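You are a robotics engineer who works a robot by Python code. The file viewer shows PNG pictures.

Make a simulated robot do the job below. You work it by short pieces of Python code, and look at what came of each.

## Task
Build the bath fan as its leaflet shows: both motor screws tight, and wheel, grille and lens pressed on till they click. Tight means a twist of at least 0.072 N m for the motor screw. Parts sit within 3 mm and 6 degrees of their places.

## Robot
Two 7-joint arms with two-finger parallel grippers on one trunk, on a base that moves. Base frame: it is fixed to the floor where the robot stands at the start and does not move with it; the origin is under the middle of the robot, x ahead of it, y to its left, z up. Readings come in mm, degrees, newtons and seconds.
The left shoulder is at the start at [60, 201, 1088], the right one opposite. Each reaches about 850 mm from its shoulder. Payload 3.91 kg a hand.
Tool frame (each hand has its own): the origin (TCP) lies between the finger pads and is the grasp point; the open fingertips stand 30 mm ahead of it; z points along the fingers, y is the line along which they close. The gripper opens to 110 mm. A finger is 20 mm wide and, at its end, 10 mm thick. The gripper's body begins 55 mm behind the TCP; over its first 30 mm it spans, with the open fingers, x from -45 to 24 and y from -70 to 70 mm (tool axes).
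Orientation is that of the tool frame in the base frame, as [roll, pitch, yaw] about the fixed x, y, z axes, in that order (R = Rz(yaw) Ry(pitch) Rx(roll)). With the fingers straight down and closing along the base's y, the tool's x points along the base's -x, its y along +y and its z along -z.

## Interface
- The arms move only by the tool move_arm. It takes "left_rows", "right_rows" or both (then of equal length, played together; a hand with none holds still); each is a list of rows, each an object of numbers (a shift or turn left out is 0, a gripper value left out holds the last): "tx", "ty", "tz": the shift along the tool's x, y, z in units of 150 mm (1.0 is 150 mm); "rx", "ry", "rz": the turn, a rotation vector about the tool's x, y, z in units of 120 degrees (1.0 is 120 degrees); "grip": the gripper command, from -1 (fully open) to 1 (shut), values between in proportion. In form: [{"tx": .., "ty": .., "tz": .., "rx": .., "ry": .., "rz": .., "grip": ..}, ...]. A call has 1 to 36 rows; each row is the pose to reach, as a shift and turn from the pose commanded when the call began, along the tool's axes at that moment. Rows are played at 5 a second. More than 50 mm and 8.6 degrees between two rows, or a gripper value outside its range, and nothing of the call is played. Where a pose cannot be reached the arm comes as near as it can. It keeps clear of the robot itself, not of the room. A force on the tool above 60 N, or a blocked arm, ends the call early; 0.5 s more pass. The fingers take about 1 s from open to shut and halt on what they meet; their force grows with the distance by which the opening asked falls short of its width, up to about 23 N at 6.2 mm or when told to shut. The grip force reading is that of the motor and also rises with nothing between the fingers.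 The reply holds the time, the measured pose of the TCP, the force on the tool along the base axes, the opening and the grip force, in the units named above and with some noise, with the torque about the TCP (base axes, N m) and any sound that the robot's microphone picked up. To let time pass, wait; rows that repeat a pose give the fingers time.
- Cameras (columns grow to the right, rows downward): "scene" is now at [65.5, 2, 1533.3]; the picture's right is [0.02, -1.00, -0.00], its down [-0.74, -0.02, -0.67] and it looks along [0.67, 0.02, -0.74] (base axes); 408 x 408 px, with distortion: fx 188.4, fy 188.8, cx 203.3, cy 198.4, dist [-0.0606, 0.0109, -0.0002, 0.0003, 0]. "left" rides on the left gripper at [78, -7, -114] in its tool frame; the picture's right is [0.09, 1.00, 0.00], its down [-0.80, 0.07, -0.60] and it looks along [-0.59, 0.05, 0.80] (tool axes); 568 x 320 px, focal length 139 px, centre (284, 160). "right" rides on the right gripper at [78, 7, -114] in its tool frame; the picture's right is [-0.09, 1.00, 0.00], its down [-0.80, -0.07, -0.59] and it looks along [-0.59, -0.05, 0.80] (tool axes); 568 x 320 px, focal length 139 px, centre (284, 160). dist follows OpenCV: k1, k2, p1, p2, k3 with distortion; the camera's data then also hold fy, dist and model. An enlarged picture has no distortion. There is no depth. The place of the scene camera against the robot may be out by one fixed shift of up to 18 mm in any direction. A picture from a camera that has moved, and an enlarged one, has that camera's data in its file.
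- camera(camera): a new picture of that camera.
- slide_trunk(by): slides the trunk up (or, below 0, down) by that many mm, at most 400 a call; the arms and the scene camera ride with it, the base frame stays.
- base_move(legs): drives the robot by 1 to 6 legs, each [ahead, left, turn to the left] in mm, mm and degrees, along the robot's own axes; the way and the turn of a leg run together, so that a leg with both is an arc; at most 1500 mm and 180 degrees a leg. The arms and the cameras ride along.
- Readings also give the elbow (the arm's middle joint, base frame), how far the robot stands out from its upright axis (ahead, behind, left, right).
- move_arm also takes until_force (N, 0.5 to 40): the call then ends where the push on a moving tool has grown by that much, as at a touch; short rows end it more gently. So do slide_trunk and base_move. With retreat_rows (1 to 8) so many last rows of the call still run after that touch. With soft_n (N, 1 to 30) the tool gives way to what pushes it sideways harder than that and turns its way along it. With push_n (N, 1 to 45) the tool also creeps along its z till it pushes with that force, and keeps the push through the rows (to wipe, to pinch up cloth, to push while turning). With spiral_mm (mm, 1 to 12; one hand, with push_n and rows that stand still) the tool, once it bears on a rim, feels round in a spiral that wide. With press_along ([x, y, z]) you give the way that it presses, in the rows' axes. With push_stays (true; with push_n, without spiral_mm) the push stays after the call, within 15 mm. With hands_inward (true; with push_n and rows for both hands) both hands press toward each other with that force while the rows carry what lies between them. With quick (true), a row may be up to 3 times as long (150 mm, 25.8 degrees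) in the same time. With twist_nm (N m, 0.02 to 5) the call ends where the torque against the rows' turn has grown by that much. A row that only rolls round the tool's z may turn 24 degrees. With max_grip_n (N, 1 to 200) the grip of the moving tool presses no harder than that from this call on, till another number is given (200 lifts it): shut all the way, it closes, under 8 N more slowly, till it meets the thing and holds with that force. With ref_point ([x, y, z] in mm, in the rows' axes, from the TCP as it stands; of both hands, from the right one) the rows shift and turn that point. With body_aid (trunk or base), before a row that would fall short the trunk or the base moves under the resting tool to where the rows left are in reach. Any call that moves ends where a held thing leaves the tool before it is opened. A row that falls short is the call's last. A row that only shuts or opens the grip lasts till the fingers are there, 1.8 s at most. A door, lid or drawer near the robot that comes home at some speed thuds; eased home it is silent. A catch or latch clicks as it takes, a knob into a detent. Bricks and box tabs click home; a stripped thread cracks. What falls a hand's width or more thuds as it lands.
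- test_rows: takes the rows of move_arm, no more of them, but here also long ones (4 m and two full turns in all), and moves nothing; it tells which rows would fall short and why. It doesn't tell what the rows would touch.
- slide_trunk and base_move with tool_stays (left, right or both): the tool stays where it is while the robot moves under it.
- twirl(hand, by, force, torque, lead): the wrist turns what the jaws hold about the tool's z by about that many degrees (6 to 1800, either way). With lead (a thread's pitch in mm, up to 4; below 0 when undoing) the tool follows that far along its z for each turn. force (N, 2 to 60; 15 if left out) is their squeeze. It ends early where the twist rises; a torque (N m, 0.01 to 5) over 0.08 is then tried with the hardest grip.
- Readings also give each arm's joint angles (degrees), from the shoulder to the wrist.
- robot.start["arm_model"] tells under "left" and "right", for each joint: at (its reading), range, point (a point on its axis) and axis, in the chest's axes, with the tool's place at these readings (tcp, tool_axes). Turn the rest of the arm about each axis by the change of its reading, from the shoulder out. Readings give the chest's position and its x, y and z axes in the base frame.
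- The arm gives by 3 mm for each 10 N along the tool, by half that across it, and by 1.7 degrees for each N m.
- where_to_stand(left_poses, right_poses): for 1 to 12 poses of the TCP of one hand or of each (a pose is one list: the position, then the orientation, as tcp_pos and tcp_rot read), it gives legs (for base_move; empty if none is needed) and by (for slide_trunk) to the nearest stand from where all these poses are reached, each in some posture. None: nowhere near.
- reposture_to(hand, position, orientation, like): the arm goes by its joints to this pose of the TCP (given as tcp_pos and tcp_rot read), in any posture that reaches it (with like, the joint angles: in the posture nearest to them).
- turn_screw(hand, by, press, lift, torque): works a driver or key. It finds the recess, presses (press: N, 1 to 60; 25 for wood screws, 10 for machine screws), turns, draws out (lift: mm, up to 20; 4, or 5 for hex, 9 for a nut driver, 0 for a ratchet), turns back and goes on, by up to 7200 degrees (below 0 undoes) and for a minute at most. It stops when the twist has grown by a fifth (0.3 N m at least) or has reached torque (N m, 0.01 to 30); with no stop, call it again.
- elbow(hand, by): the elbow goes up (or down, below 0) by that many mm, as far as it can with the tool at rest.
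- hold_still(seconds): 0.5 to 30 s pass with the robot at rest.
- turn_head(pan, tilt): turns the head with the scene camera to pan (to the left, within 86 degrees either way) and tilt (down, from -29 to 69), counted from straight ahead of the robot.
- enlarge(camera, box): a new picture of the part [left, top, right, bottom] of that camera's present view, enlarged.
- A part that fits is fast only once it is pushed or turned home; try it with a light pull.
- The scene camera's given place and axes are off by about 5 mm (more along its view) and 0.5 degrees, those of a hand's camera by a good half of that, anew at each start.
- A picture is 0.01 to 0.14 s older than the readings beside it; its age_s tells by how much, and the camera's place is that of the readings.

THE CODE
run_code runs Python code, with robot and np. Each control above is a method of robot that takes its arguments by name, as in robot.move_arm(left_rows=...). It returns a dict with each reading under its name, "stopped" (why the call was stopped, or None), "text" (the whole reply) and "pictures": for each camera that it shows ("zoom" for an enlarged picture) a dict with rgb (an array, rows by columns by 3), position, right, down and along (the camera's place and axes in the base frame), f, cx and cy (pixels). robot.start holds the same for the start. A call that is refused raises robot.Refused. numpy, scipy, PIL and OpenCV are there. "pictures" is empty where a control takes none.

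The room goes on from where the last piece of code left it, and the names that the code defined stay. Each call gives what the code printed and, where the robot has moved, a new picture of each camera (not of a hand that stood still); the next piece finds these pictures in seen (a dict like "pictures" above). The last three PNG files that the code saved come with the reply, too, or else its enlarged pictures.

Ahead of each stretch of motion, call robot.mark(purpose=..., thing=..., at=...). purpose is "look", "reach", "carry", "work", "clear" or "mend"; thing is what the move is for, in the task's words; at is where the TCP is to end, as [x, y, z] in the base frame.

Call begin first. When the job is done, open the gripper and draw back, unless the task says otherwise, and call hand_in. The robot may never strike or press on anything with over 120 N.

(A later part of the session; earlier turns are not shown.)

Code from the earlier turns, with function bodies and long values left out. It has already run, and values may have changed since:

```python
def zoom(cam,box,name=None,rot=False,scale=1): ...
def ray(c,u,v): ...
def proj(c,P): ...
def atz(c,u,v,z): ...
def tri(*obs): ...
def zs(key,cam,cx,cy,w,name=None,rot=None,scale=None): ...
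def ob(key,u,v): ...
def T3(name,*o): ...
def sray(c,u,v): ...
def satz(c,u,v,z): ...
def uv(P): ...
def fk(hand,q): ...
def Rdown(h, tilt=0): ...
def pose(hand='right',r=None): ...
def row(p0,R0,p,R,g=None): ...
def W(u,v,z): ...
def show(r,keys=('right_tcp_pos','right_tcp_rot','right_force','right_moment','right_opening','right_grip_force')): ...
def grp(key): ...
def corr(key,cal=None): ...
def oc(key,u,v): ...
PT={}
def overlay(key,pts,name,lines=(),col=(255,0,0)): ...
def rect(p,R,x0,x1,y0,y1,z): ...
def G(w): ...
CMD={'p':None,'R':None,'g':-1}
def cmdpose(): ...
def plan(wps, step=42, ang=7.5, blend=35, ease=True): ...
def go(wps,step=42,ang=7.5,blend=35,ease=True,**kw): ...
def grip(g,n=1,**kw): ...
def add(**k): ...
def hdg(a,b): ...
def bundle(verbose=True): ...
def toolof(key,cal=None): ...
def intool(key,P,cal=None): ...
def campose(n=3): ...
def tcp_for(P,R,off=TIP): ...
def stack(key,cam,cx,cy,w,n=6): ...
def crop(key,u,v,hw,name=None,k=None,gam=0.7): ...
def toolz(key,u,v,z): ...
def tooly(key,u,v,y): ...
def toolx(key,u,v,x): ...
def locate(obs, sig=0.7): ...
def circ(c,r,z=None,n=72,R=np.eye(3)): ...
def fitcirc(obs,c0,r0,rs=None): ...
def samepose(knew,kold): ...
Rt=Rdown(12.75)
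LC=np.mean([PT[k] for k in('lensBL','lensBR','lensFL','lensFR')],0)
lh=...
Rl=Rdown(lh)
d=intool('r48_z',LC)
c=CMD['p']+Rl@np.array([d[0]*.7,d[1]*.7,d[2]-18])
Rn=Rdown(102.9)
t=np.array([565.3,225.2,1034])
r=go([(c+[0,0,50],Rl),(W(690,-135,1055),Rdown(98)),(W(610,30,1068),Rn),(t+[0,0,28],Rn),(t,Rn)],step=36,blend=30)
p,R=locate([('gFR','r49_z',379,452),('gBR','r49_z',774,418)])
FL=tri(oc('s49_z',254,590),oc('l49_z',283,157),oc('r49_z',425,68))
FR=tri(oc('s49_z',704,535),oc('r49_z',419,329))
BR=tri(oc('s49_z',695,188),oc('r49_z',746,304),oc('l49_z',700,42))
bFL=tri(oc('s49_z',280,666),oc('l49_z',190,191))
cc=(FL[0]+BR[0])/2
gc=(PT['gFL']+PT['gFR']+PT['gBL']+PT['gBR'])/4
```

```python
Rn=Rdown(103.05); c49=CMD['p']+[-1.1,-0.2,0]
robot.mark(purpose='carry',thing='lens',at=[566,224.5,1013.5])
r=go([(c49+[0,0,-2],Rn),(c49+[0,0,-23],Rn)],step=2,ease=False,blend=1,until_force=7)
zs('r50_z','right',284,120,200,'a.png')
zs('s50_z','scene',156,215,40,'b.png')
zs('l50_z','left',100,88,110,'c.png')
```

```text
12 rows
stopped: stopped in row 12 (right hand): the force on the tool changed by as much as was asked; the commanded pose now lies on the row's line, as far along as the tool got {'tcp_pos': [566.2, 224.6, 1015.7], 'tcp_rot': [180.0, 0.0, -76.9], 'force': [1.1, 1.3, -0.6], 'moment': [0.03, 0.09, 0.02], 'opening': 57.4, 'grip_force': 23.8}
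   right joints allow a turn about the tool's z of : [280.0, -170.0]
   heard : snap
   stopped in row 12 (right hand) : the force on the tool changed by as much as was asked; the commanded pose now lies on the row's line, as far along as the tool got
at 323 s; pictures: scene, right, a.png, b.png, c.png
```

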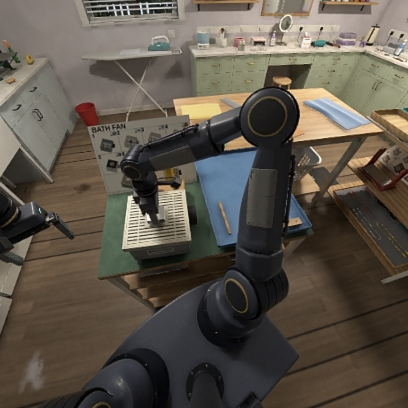

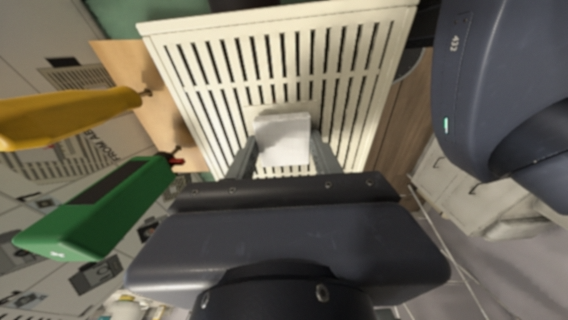

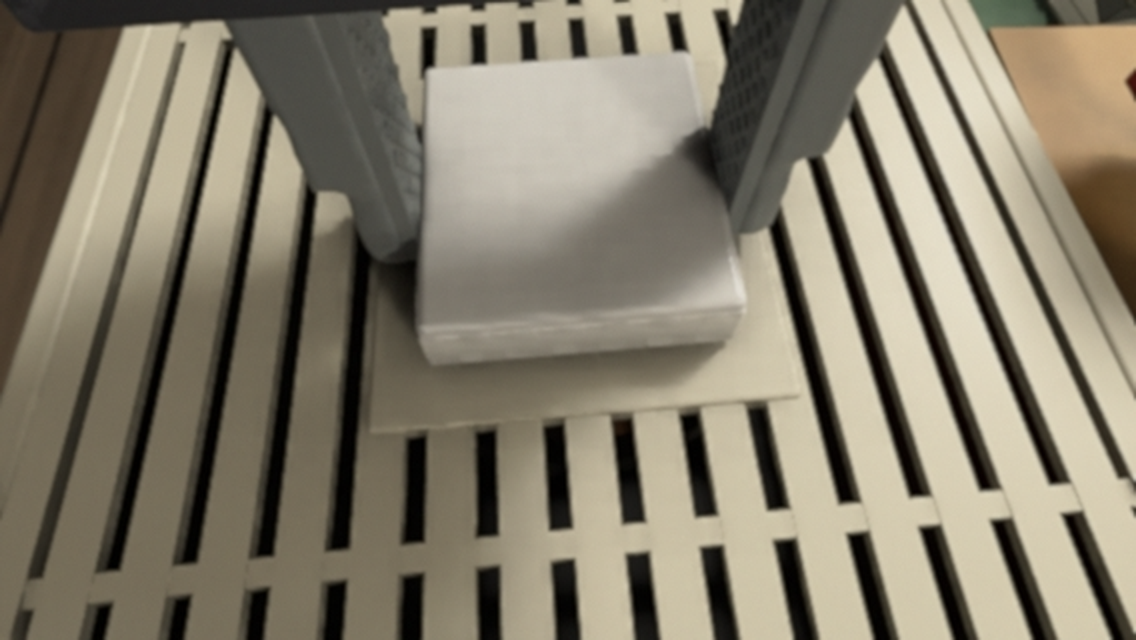

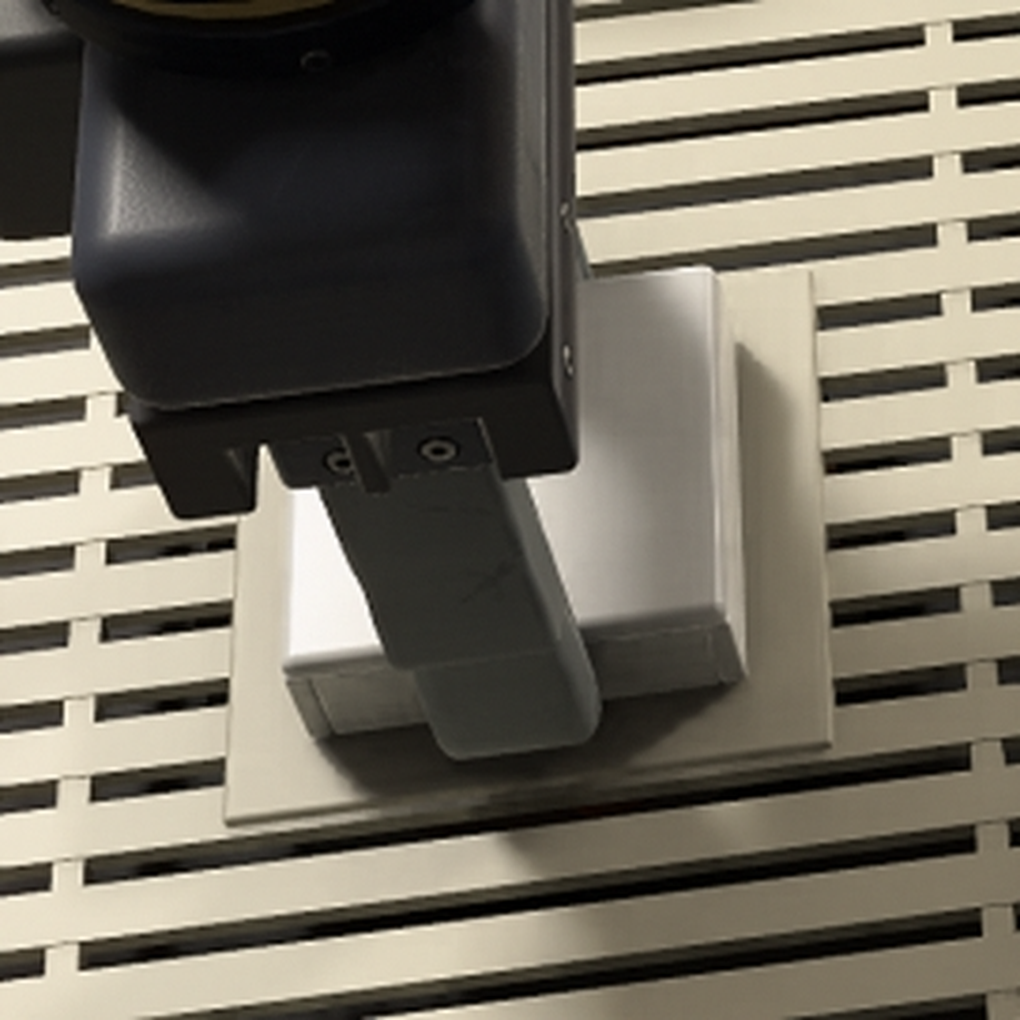

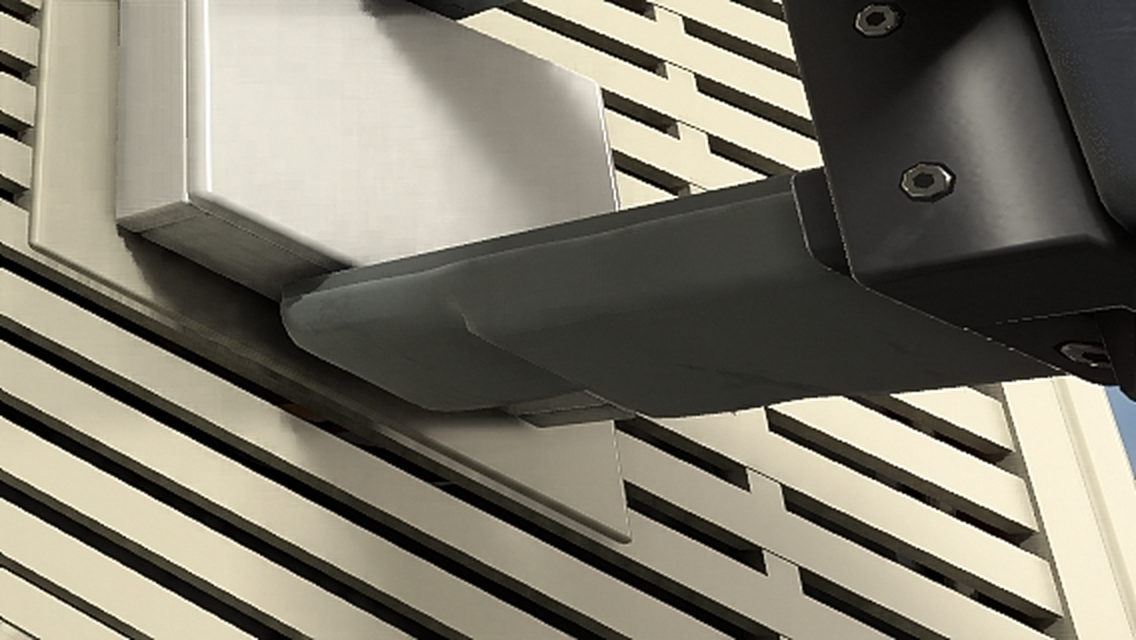

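```python
robot.mark(purpose='work',thing='lens',at=[566.2,224.6,1014])
r=robot.move_arm(right_rows=[dict(tz=d/150) for d in (2,4,5)]); show(r)
back=r['right_force'][2]*0.3+0.8
r=robot.move_arm(right_rows=[dict(tz=-back*f/150) for f in (.5,.8,1)]); show(r)
for i in range(2):
    net=-(r['right_force'][2]+0.2)
    if net>2.0 or 'heard' in r: break
    r=robot.move_arm(right_rows=[dict(tz=-min(0.9,(3.2-net)*.3)/150)]); show(r)
```

```text
stopped: None {'tcp_pos': [566.2, 224.6, 1015.7], 'tcp_rot': [180.0, 0.0, -76.9], 'force': [4.0, -1.4, 12.0], 'moment': [-0.04, 0.19, 0.0], 'opening': 57.4, 'grip_force': 23.2}
   right joints allow a turn about the tool's z of : [280.0, -170.0]
stopped: None {'tcp_pos': [566.2, 224.6, 1015.7], 'tcp_rot': [180.0, 0.0, -76.9], 'force': [1.2, -1.7, 2.8], 'moment': [0.0, 0.05, 0.0], 'opening': 57.4, 'grip_force': 23.4}
   right joints allow a turn about the tool's z of : [280.0, -170.0]
stopped: None {'tcp_pos': [566.2, 224.6, 1015.7], 'tcp_rot': [180.0, 0.0, -76.9], 'force': [1.4, -2.7, 2.1], 'moment': [-0.02, 0.08, 0.0], 'opening': 57.4, 'grip_force': 22.8}
   right joints allow a turn about the tool's z of : [280.0, -170.0]
stopped: None {'tcp_pos': [566.2, 224.6, 1015.7], 'tcp_rot': [180.0, 0.0, -76.9], 'force': [0.7, 1.6, -0.7], 'moment': [-0.01, 0.06, 0.02], 'opening': 57.4, 'grip_force': 23.0}
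   right joints allow a turn about the tool's z of : [280.0, -170.0]
at 325 s; pictures: scene
```

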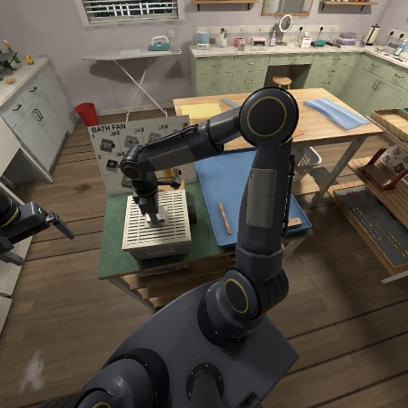

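```python
for i in range(2):
    net=-(r['right_force'][2]+0.2)
    if net>2.0 or 'heard' in r: break
    r=robot.move_arm(right_rows=[dict(tz=-0.8/150)]); show(r)
zs('s51_z','scene',156,215,40,'a.png')
zs('l51_z','left',100,88,110,'b.png')
```

```text
stopped: None {'tcp_pos': [566.2, 224.6, 1015.7], 'tcp_rot': [180.0, 0.0, -76.9], 'force': [4.0, 2.6, -3.4], 'moment': [0.0, 0.09, -0.02], 'opening': 57.4, 'grip_force': 22.5}
   right joints allow a turn about the tool's z of : [280.0, -170.0]
at 325 s; pictures: scene, a.png, b.png
```

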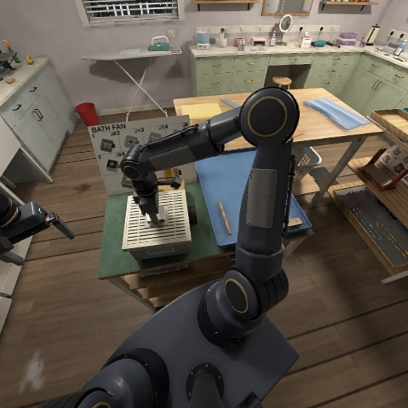

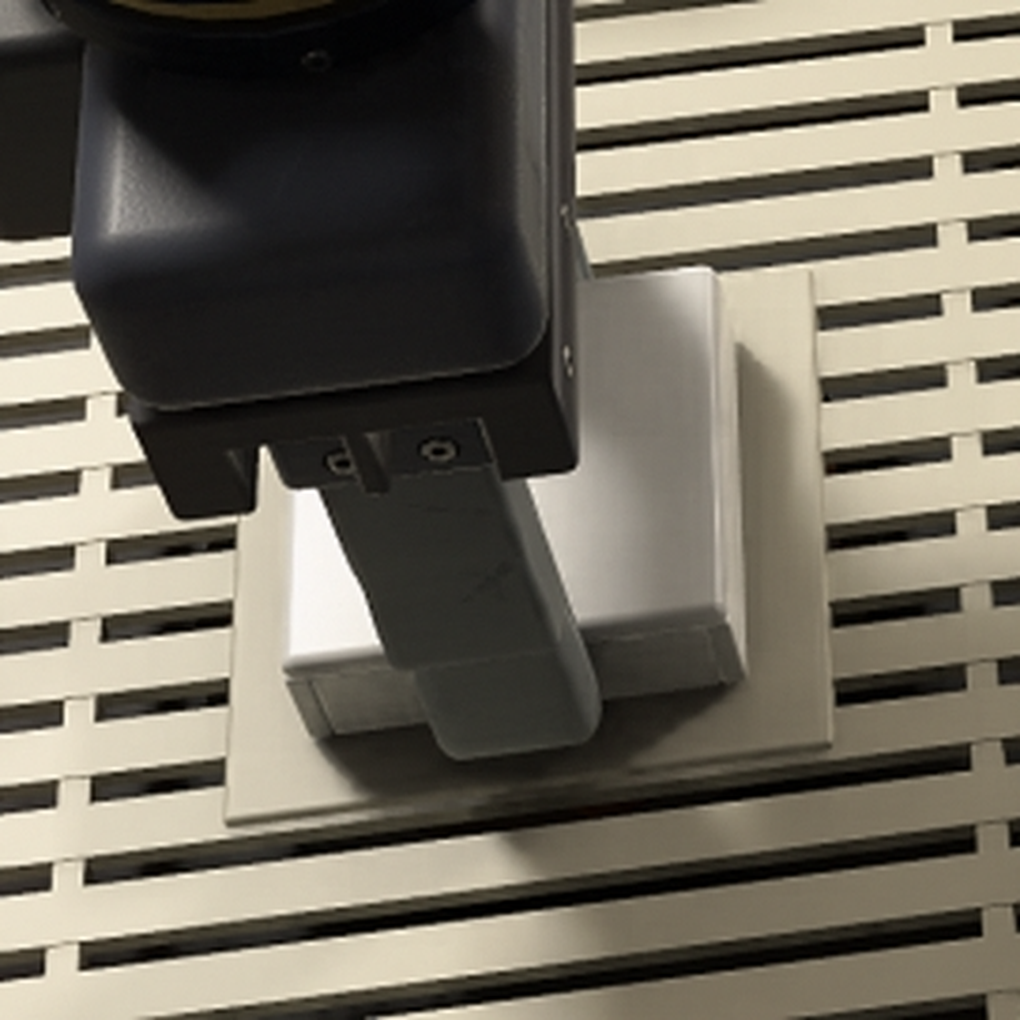

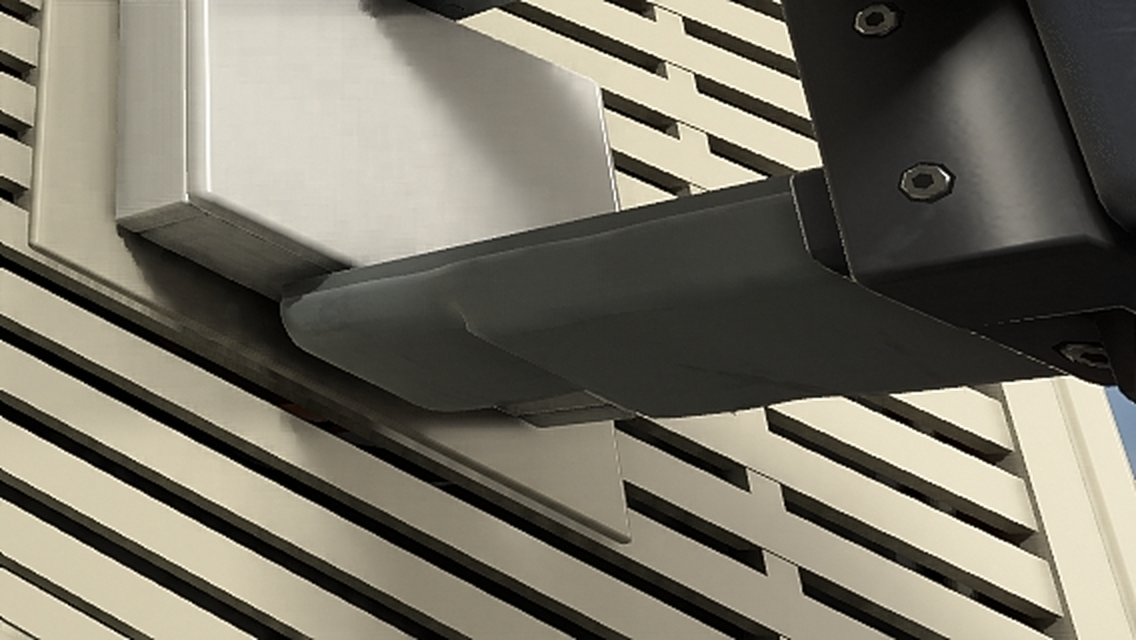

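```python
robot.mark(purpose='clear',thing='lens',at=[570,70,1140])
r=grip(G(80))
assert 'heard' not in r
CMD['p']=None
r=go([([566,224,1065],Rn,-1),([570,70,1140],Rn)],blend=25)
zs('s52_hous','scene',158,218,84,'a.png')
zs('l52_h','left',130,70,300,'b.png')
zs('s52_all','scene',190,190,210,'c.png')
```

```text
stopped: None {'tcp_pos': [564.4, 224.1, 1017.0], 'tcp_rot': [180.0, 0.0, -76.9], 'force': [0.5, -0.4, -0.1], 'moment': [-0.02, 0.0, -0.01], 'opening': 80.3, 'grip_force': 0.0}
   left_mean force : [0.0, -0.22, 0.19]
   right_mean force : [0.66, 1.46, -0.82]
   right joints allow a turn about the tool's z of : [280.0, -170.0]
8 rows
stopped: None {'tcp_pos': [570.8, 70.1, 1141.1], 'tcp_rot': [179.9, 0.0, -76.9], 'force': [0.0, -0.1, -0.8], 'moment': [-0.03, 0.01, -0.01], 'opening': 110.2, 'grip_force': 0.0}
   right joints allow a turn about the tool's z of : [310.0, -120.0]
  err [0.8 0.1 1.1]
at 329 s; pictures: scene, right, a.png, b.png, c.png
```

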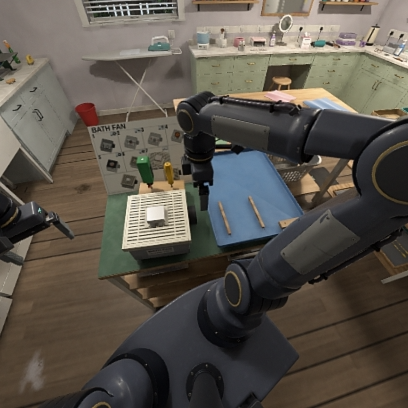

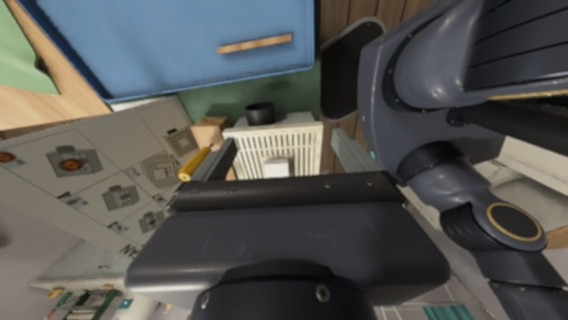

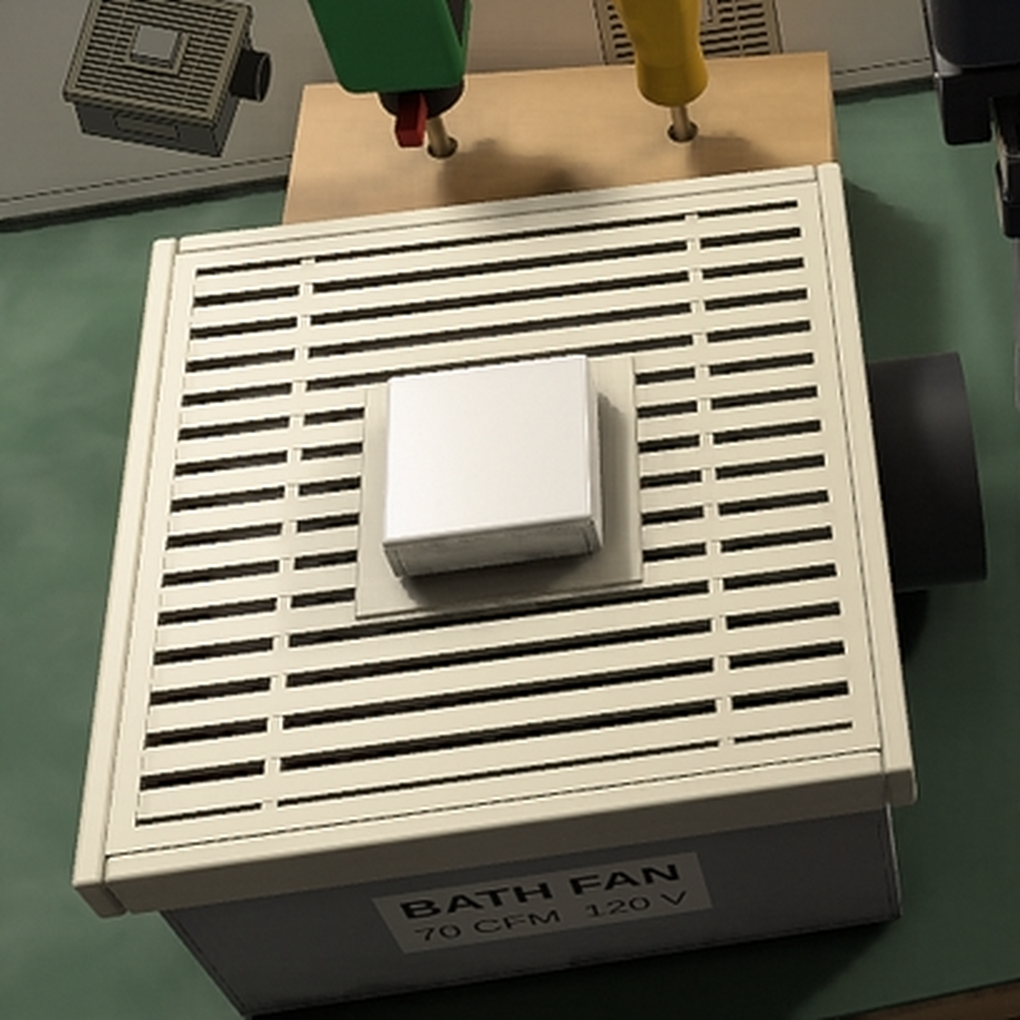

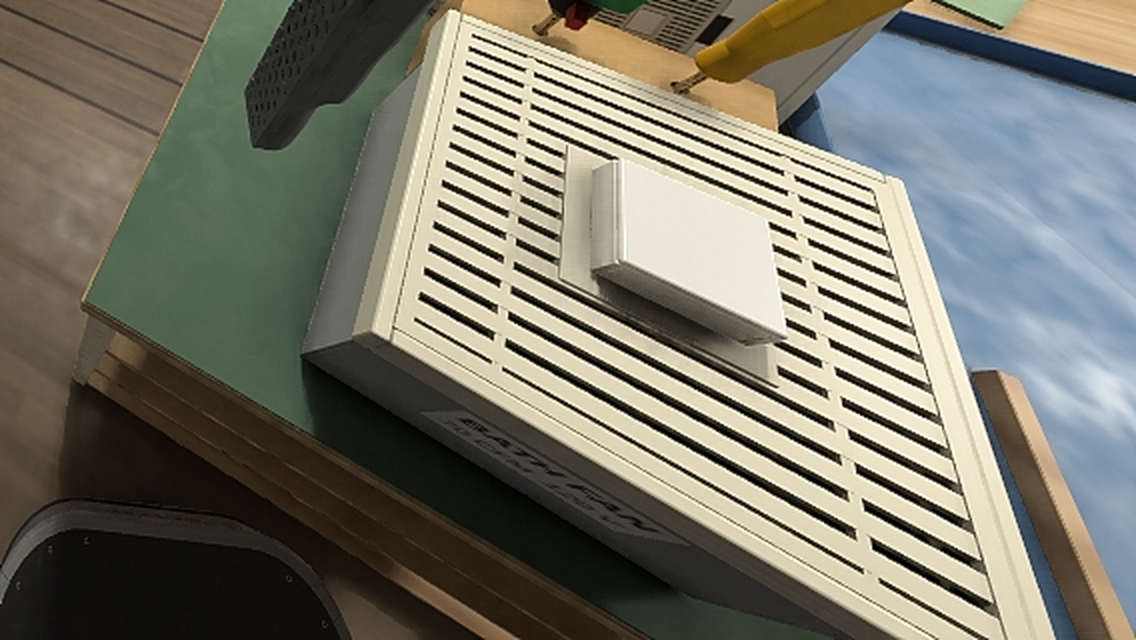

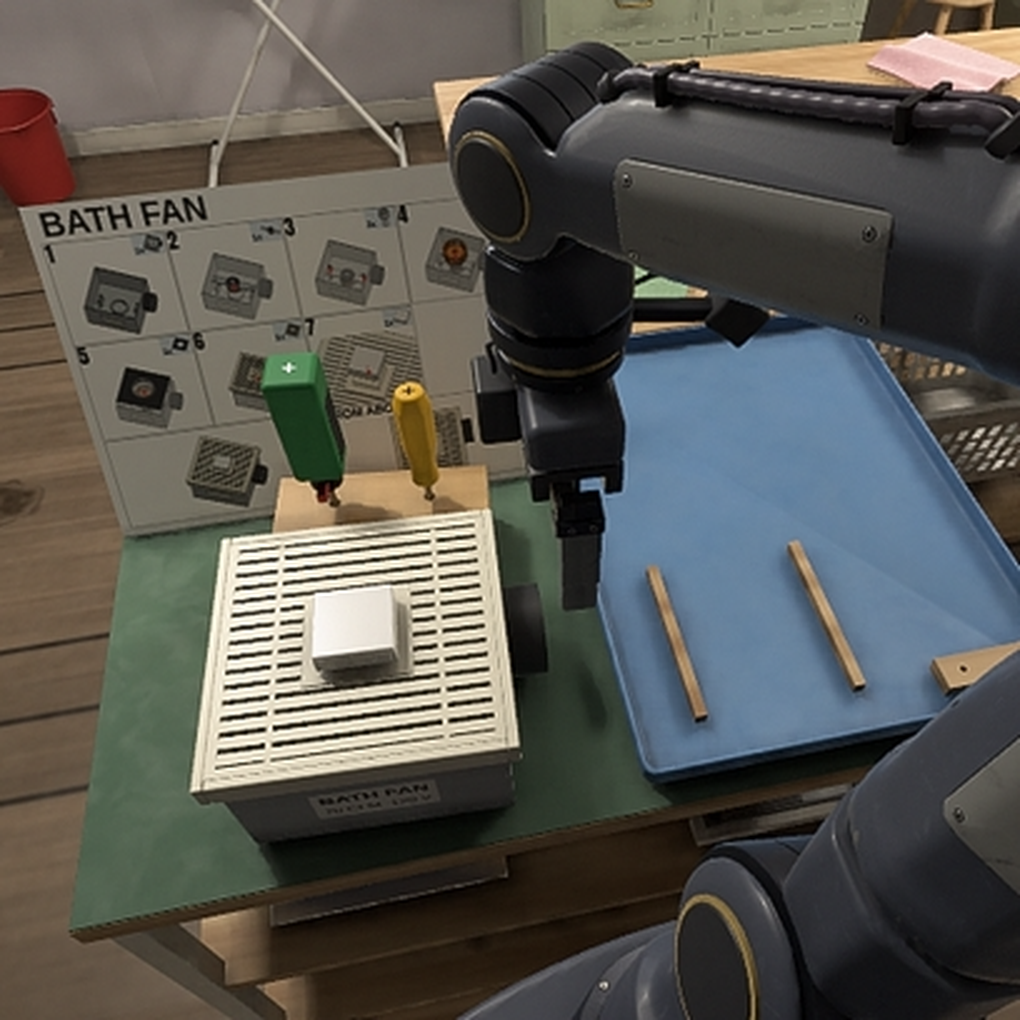

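Request:
hand_in()

```text
Handed in.
```

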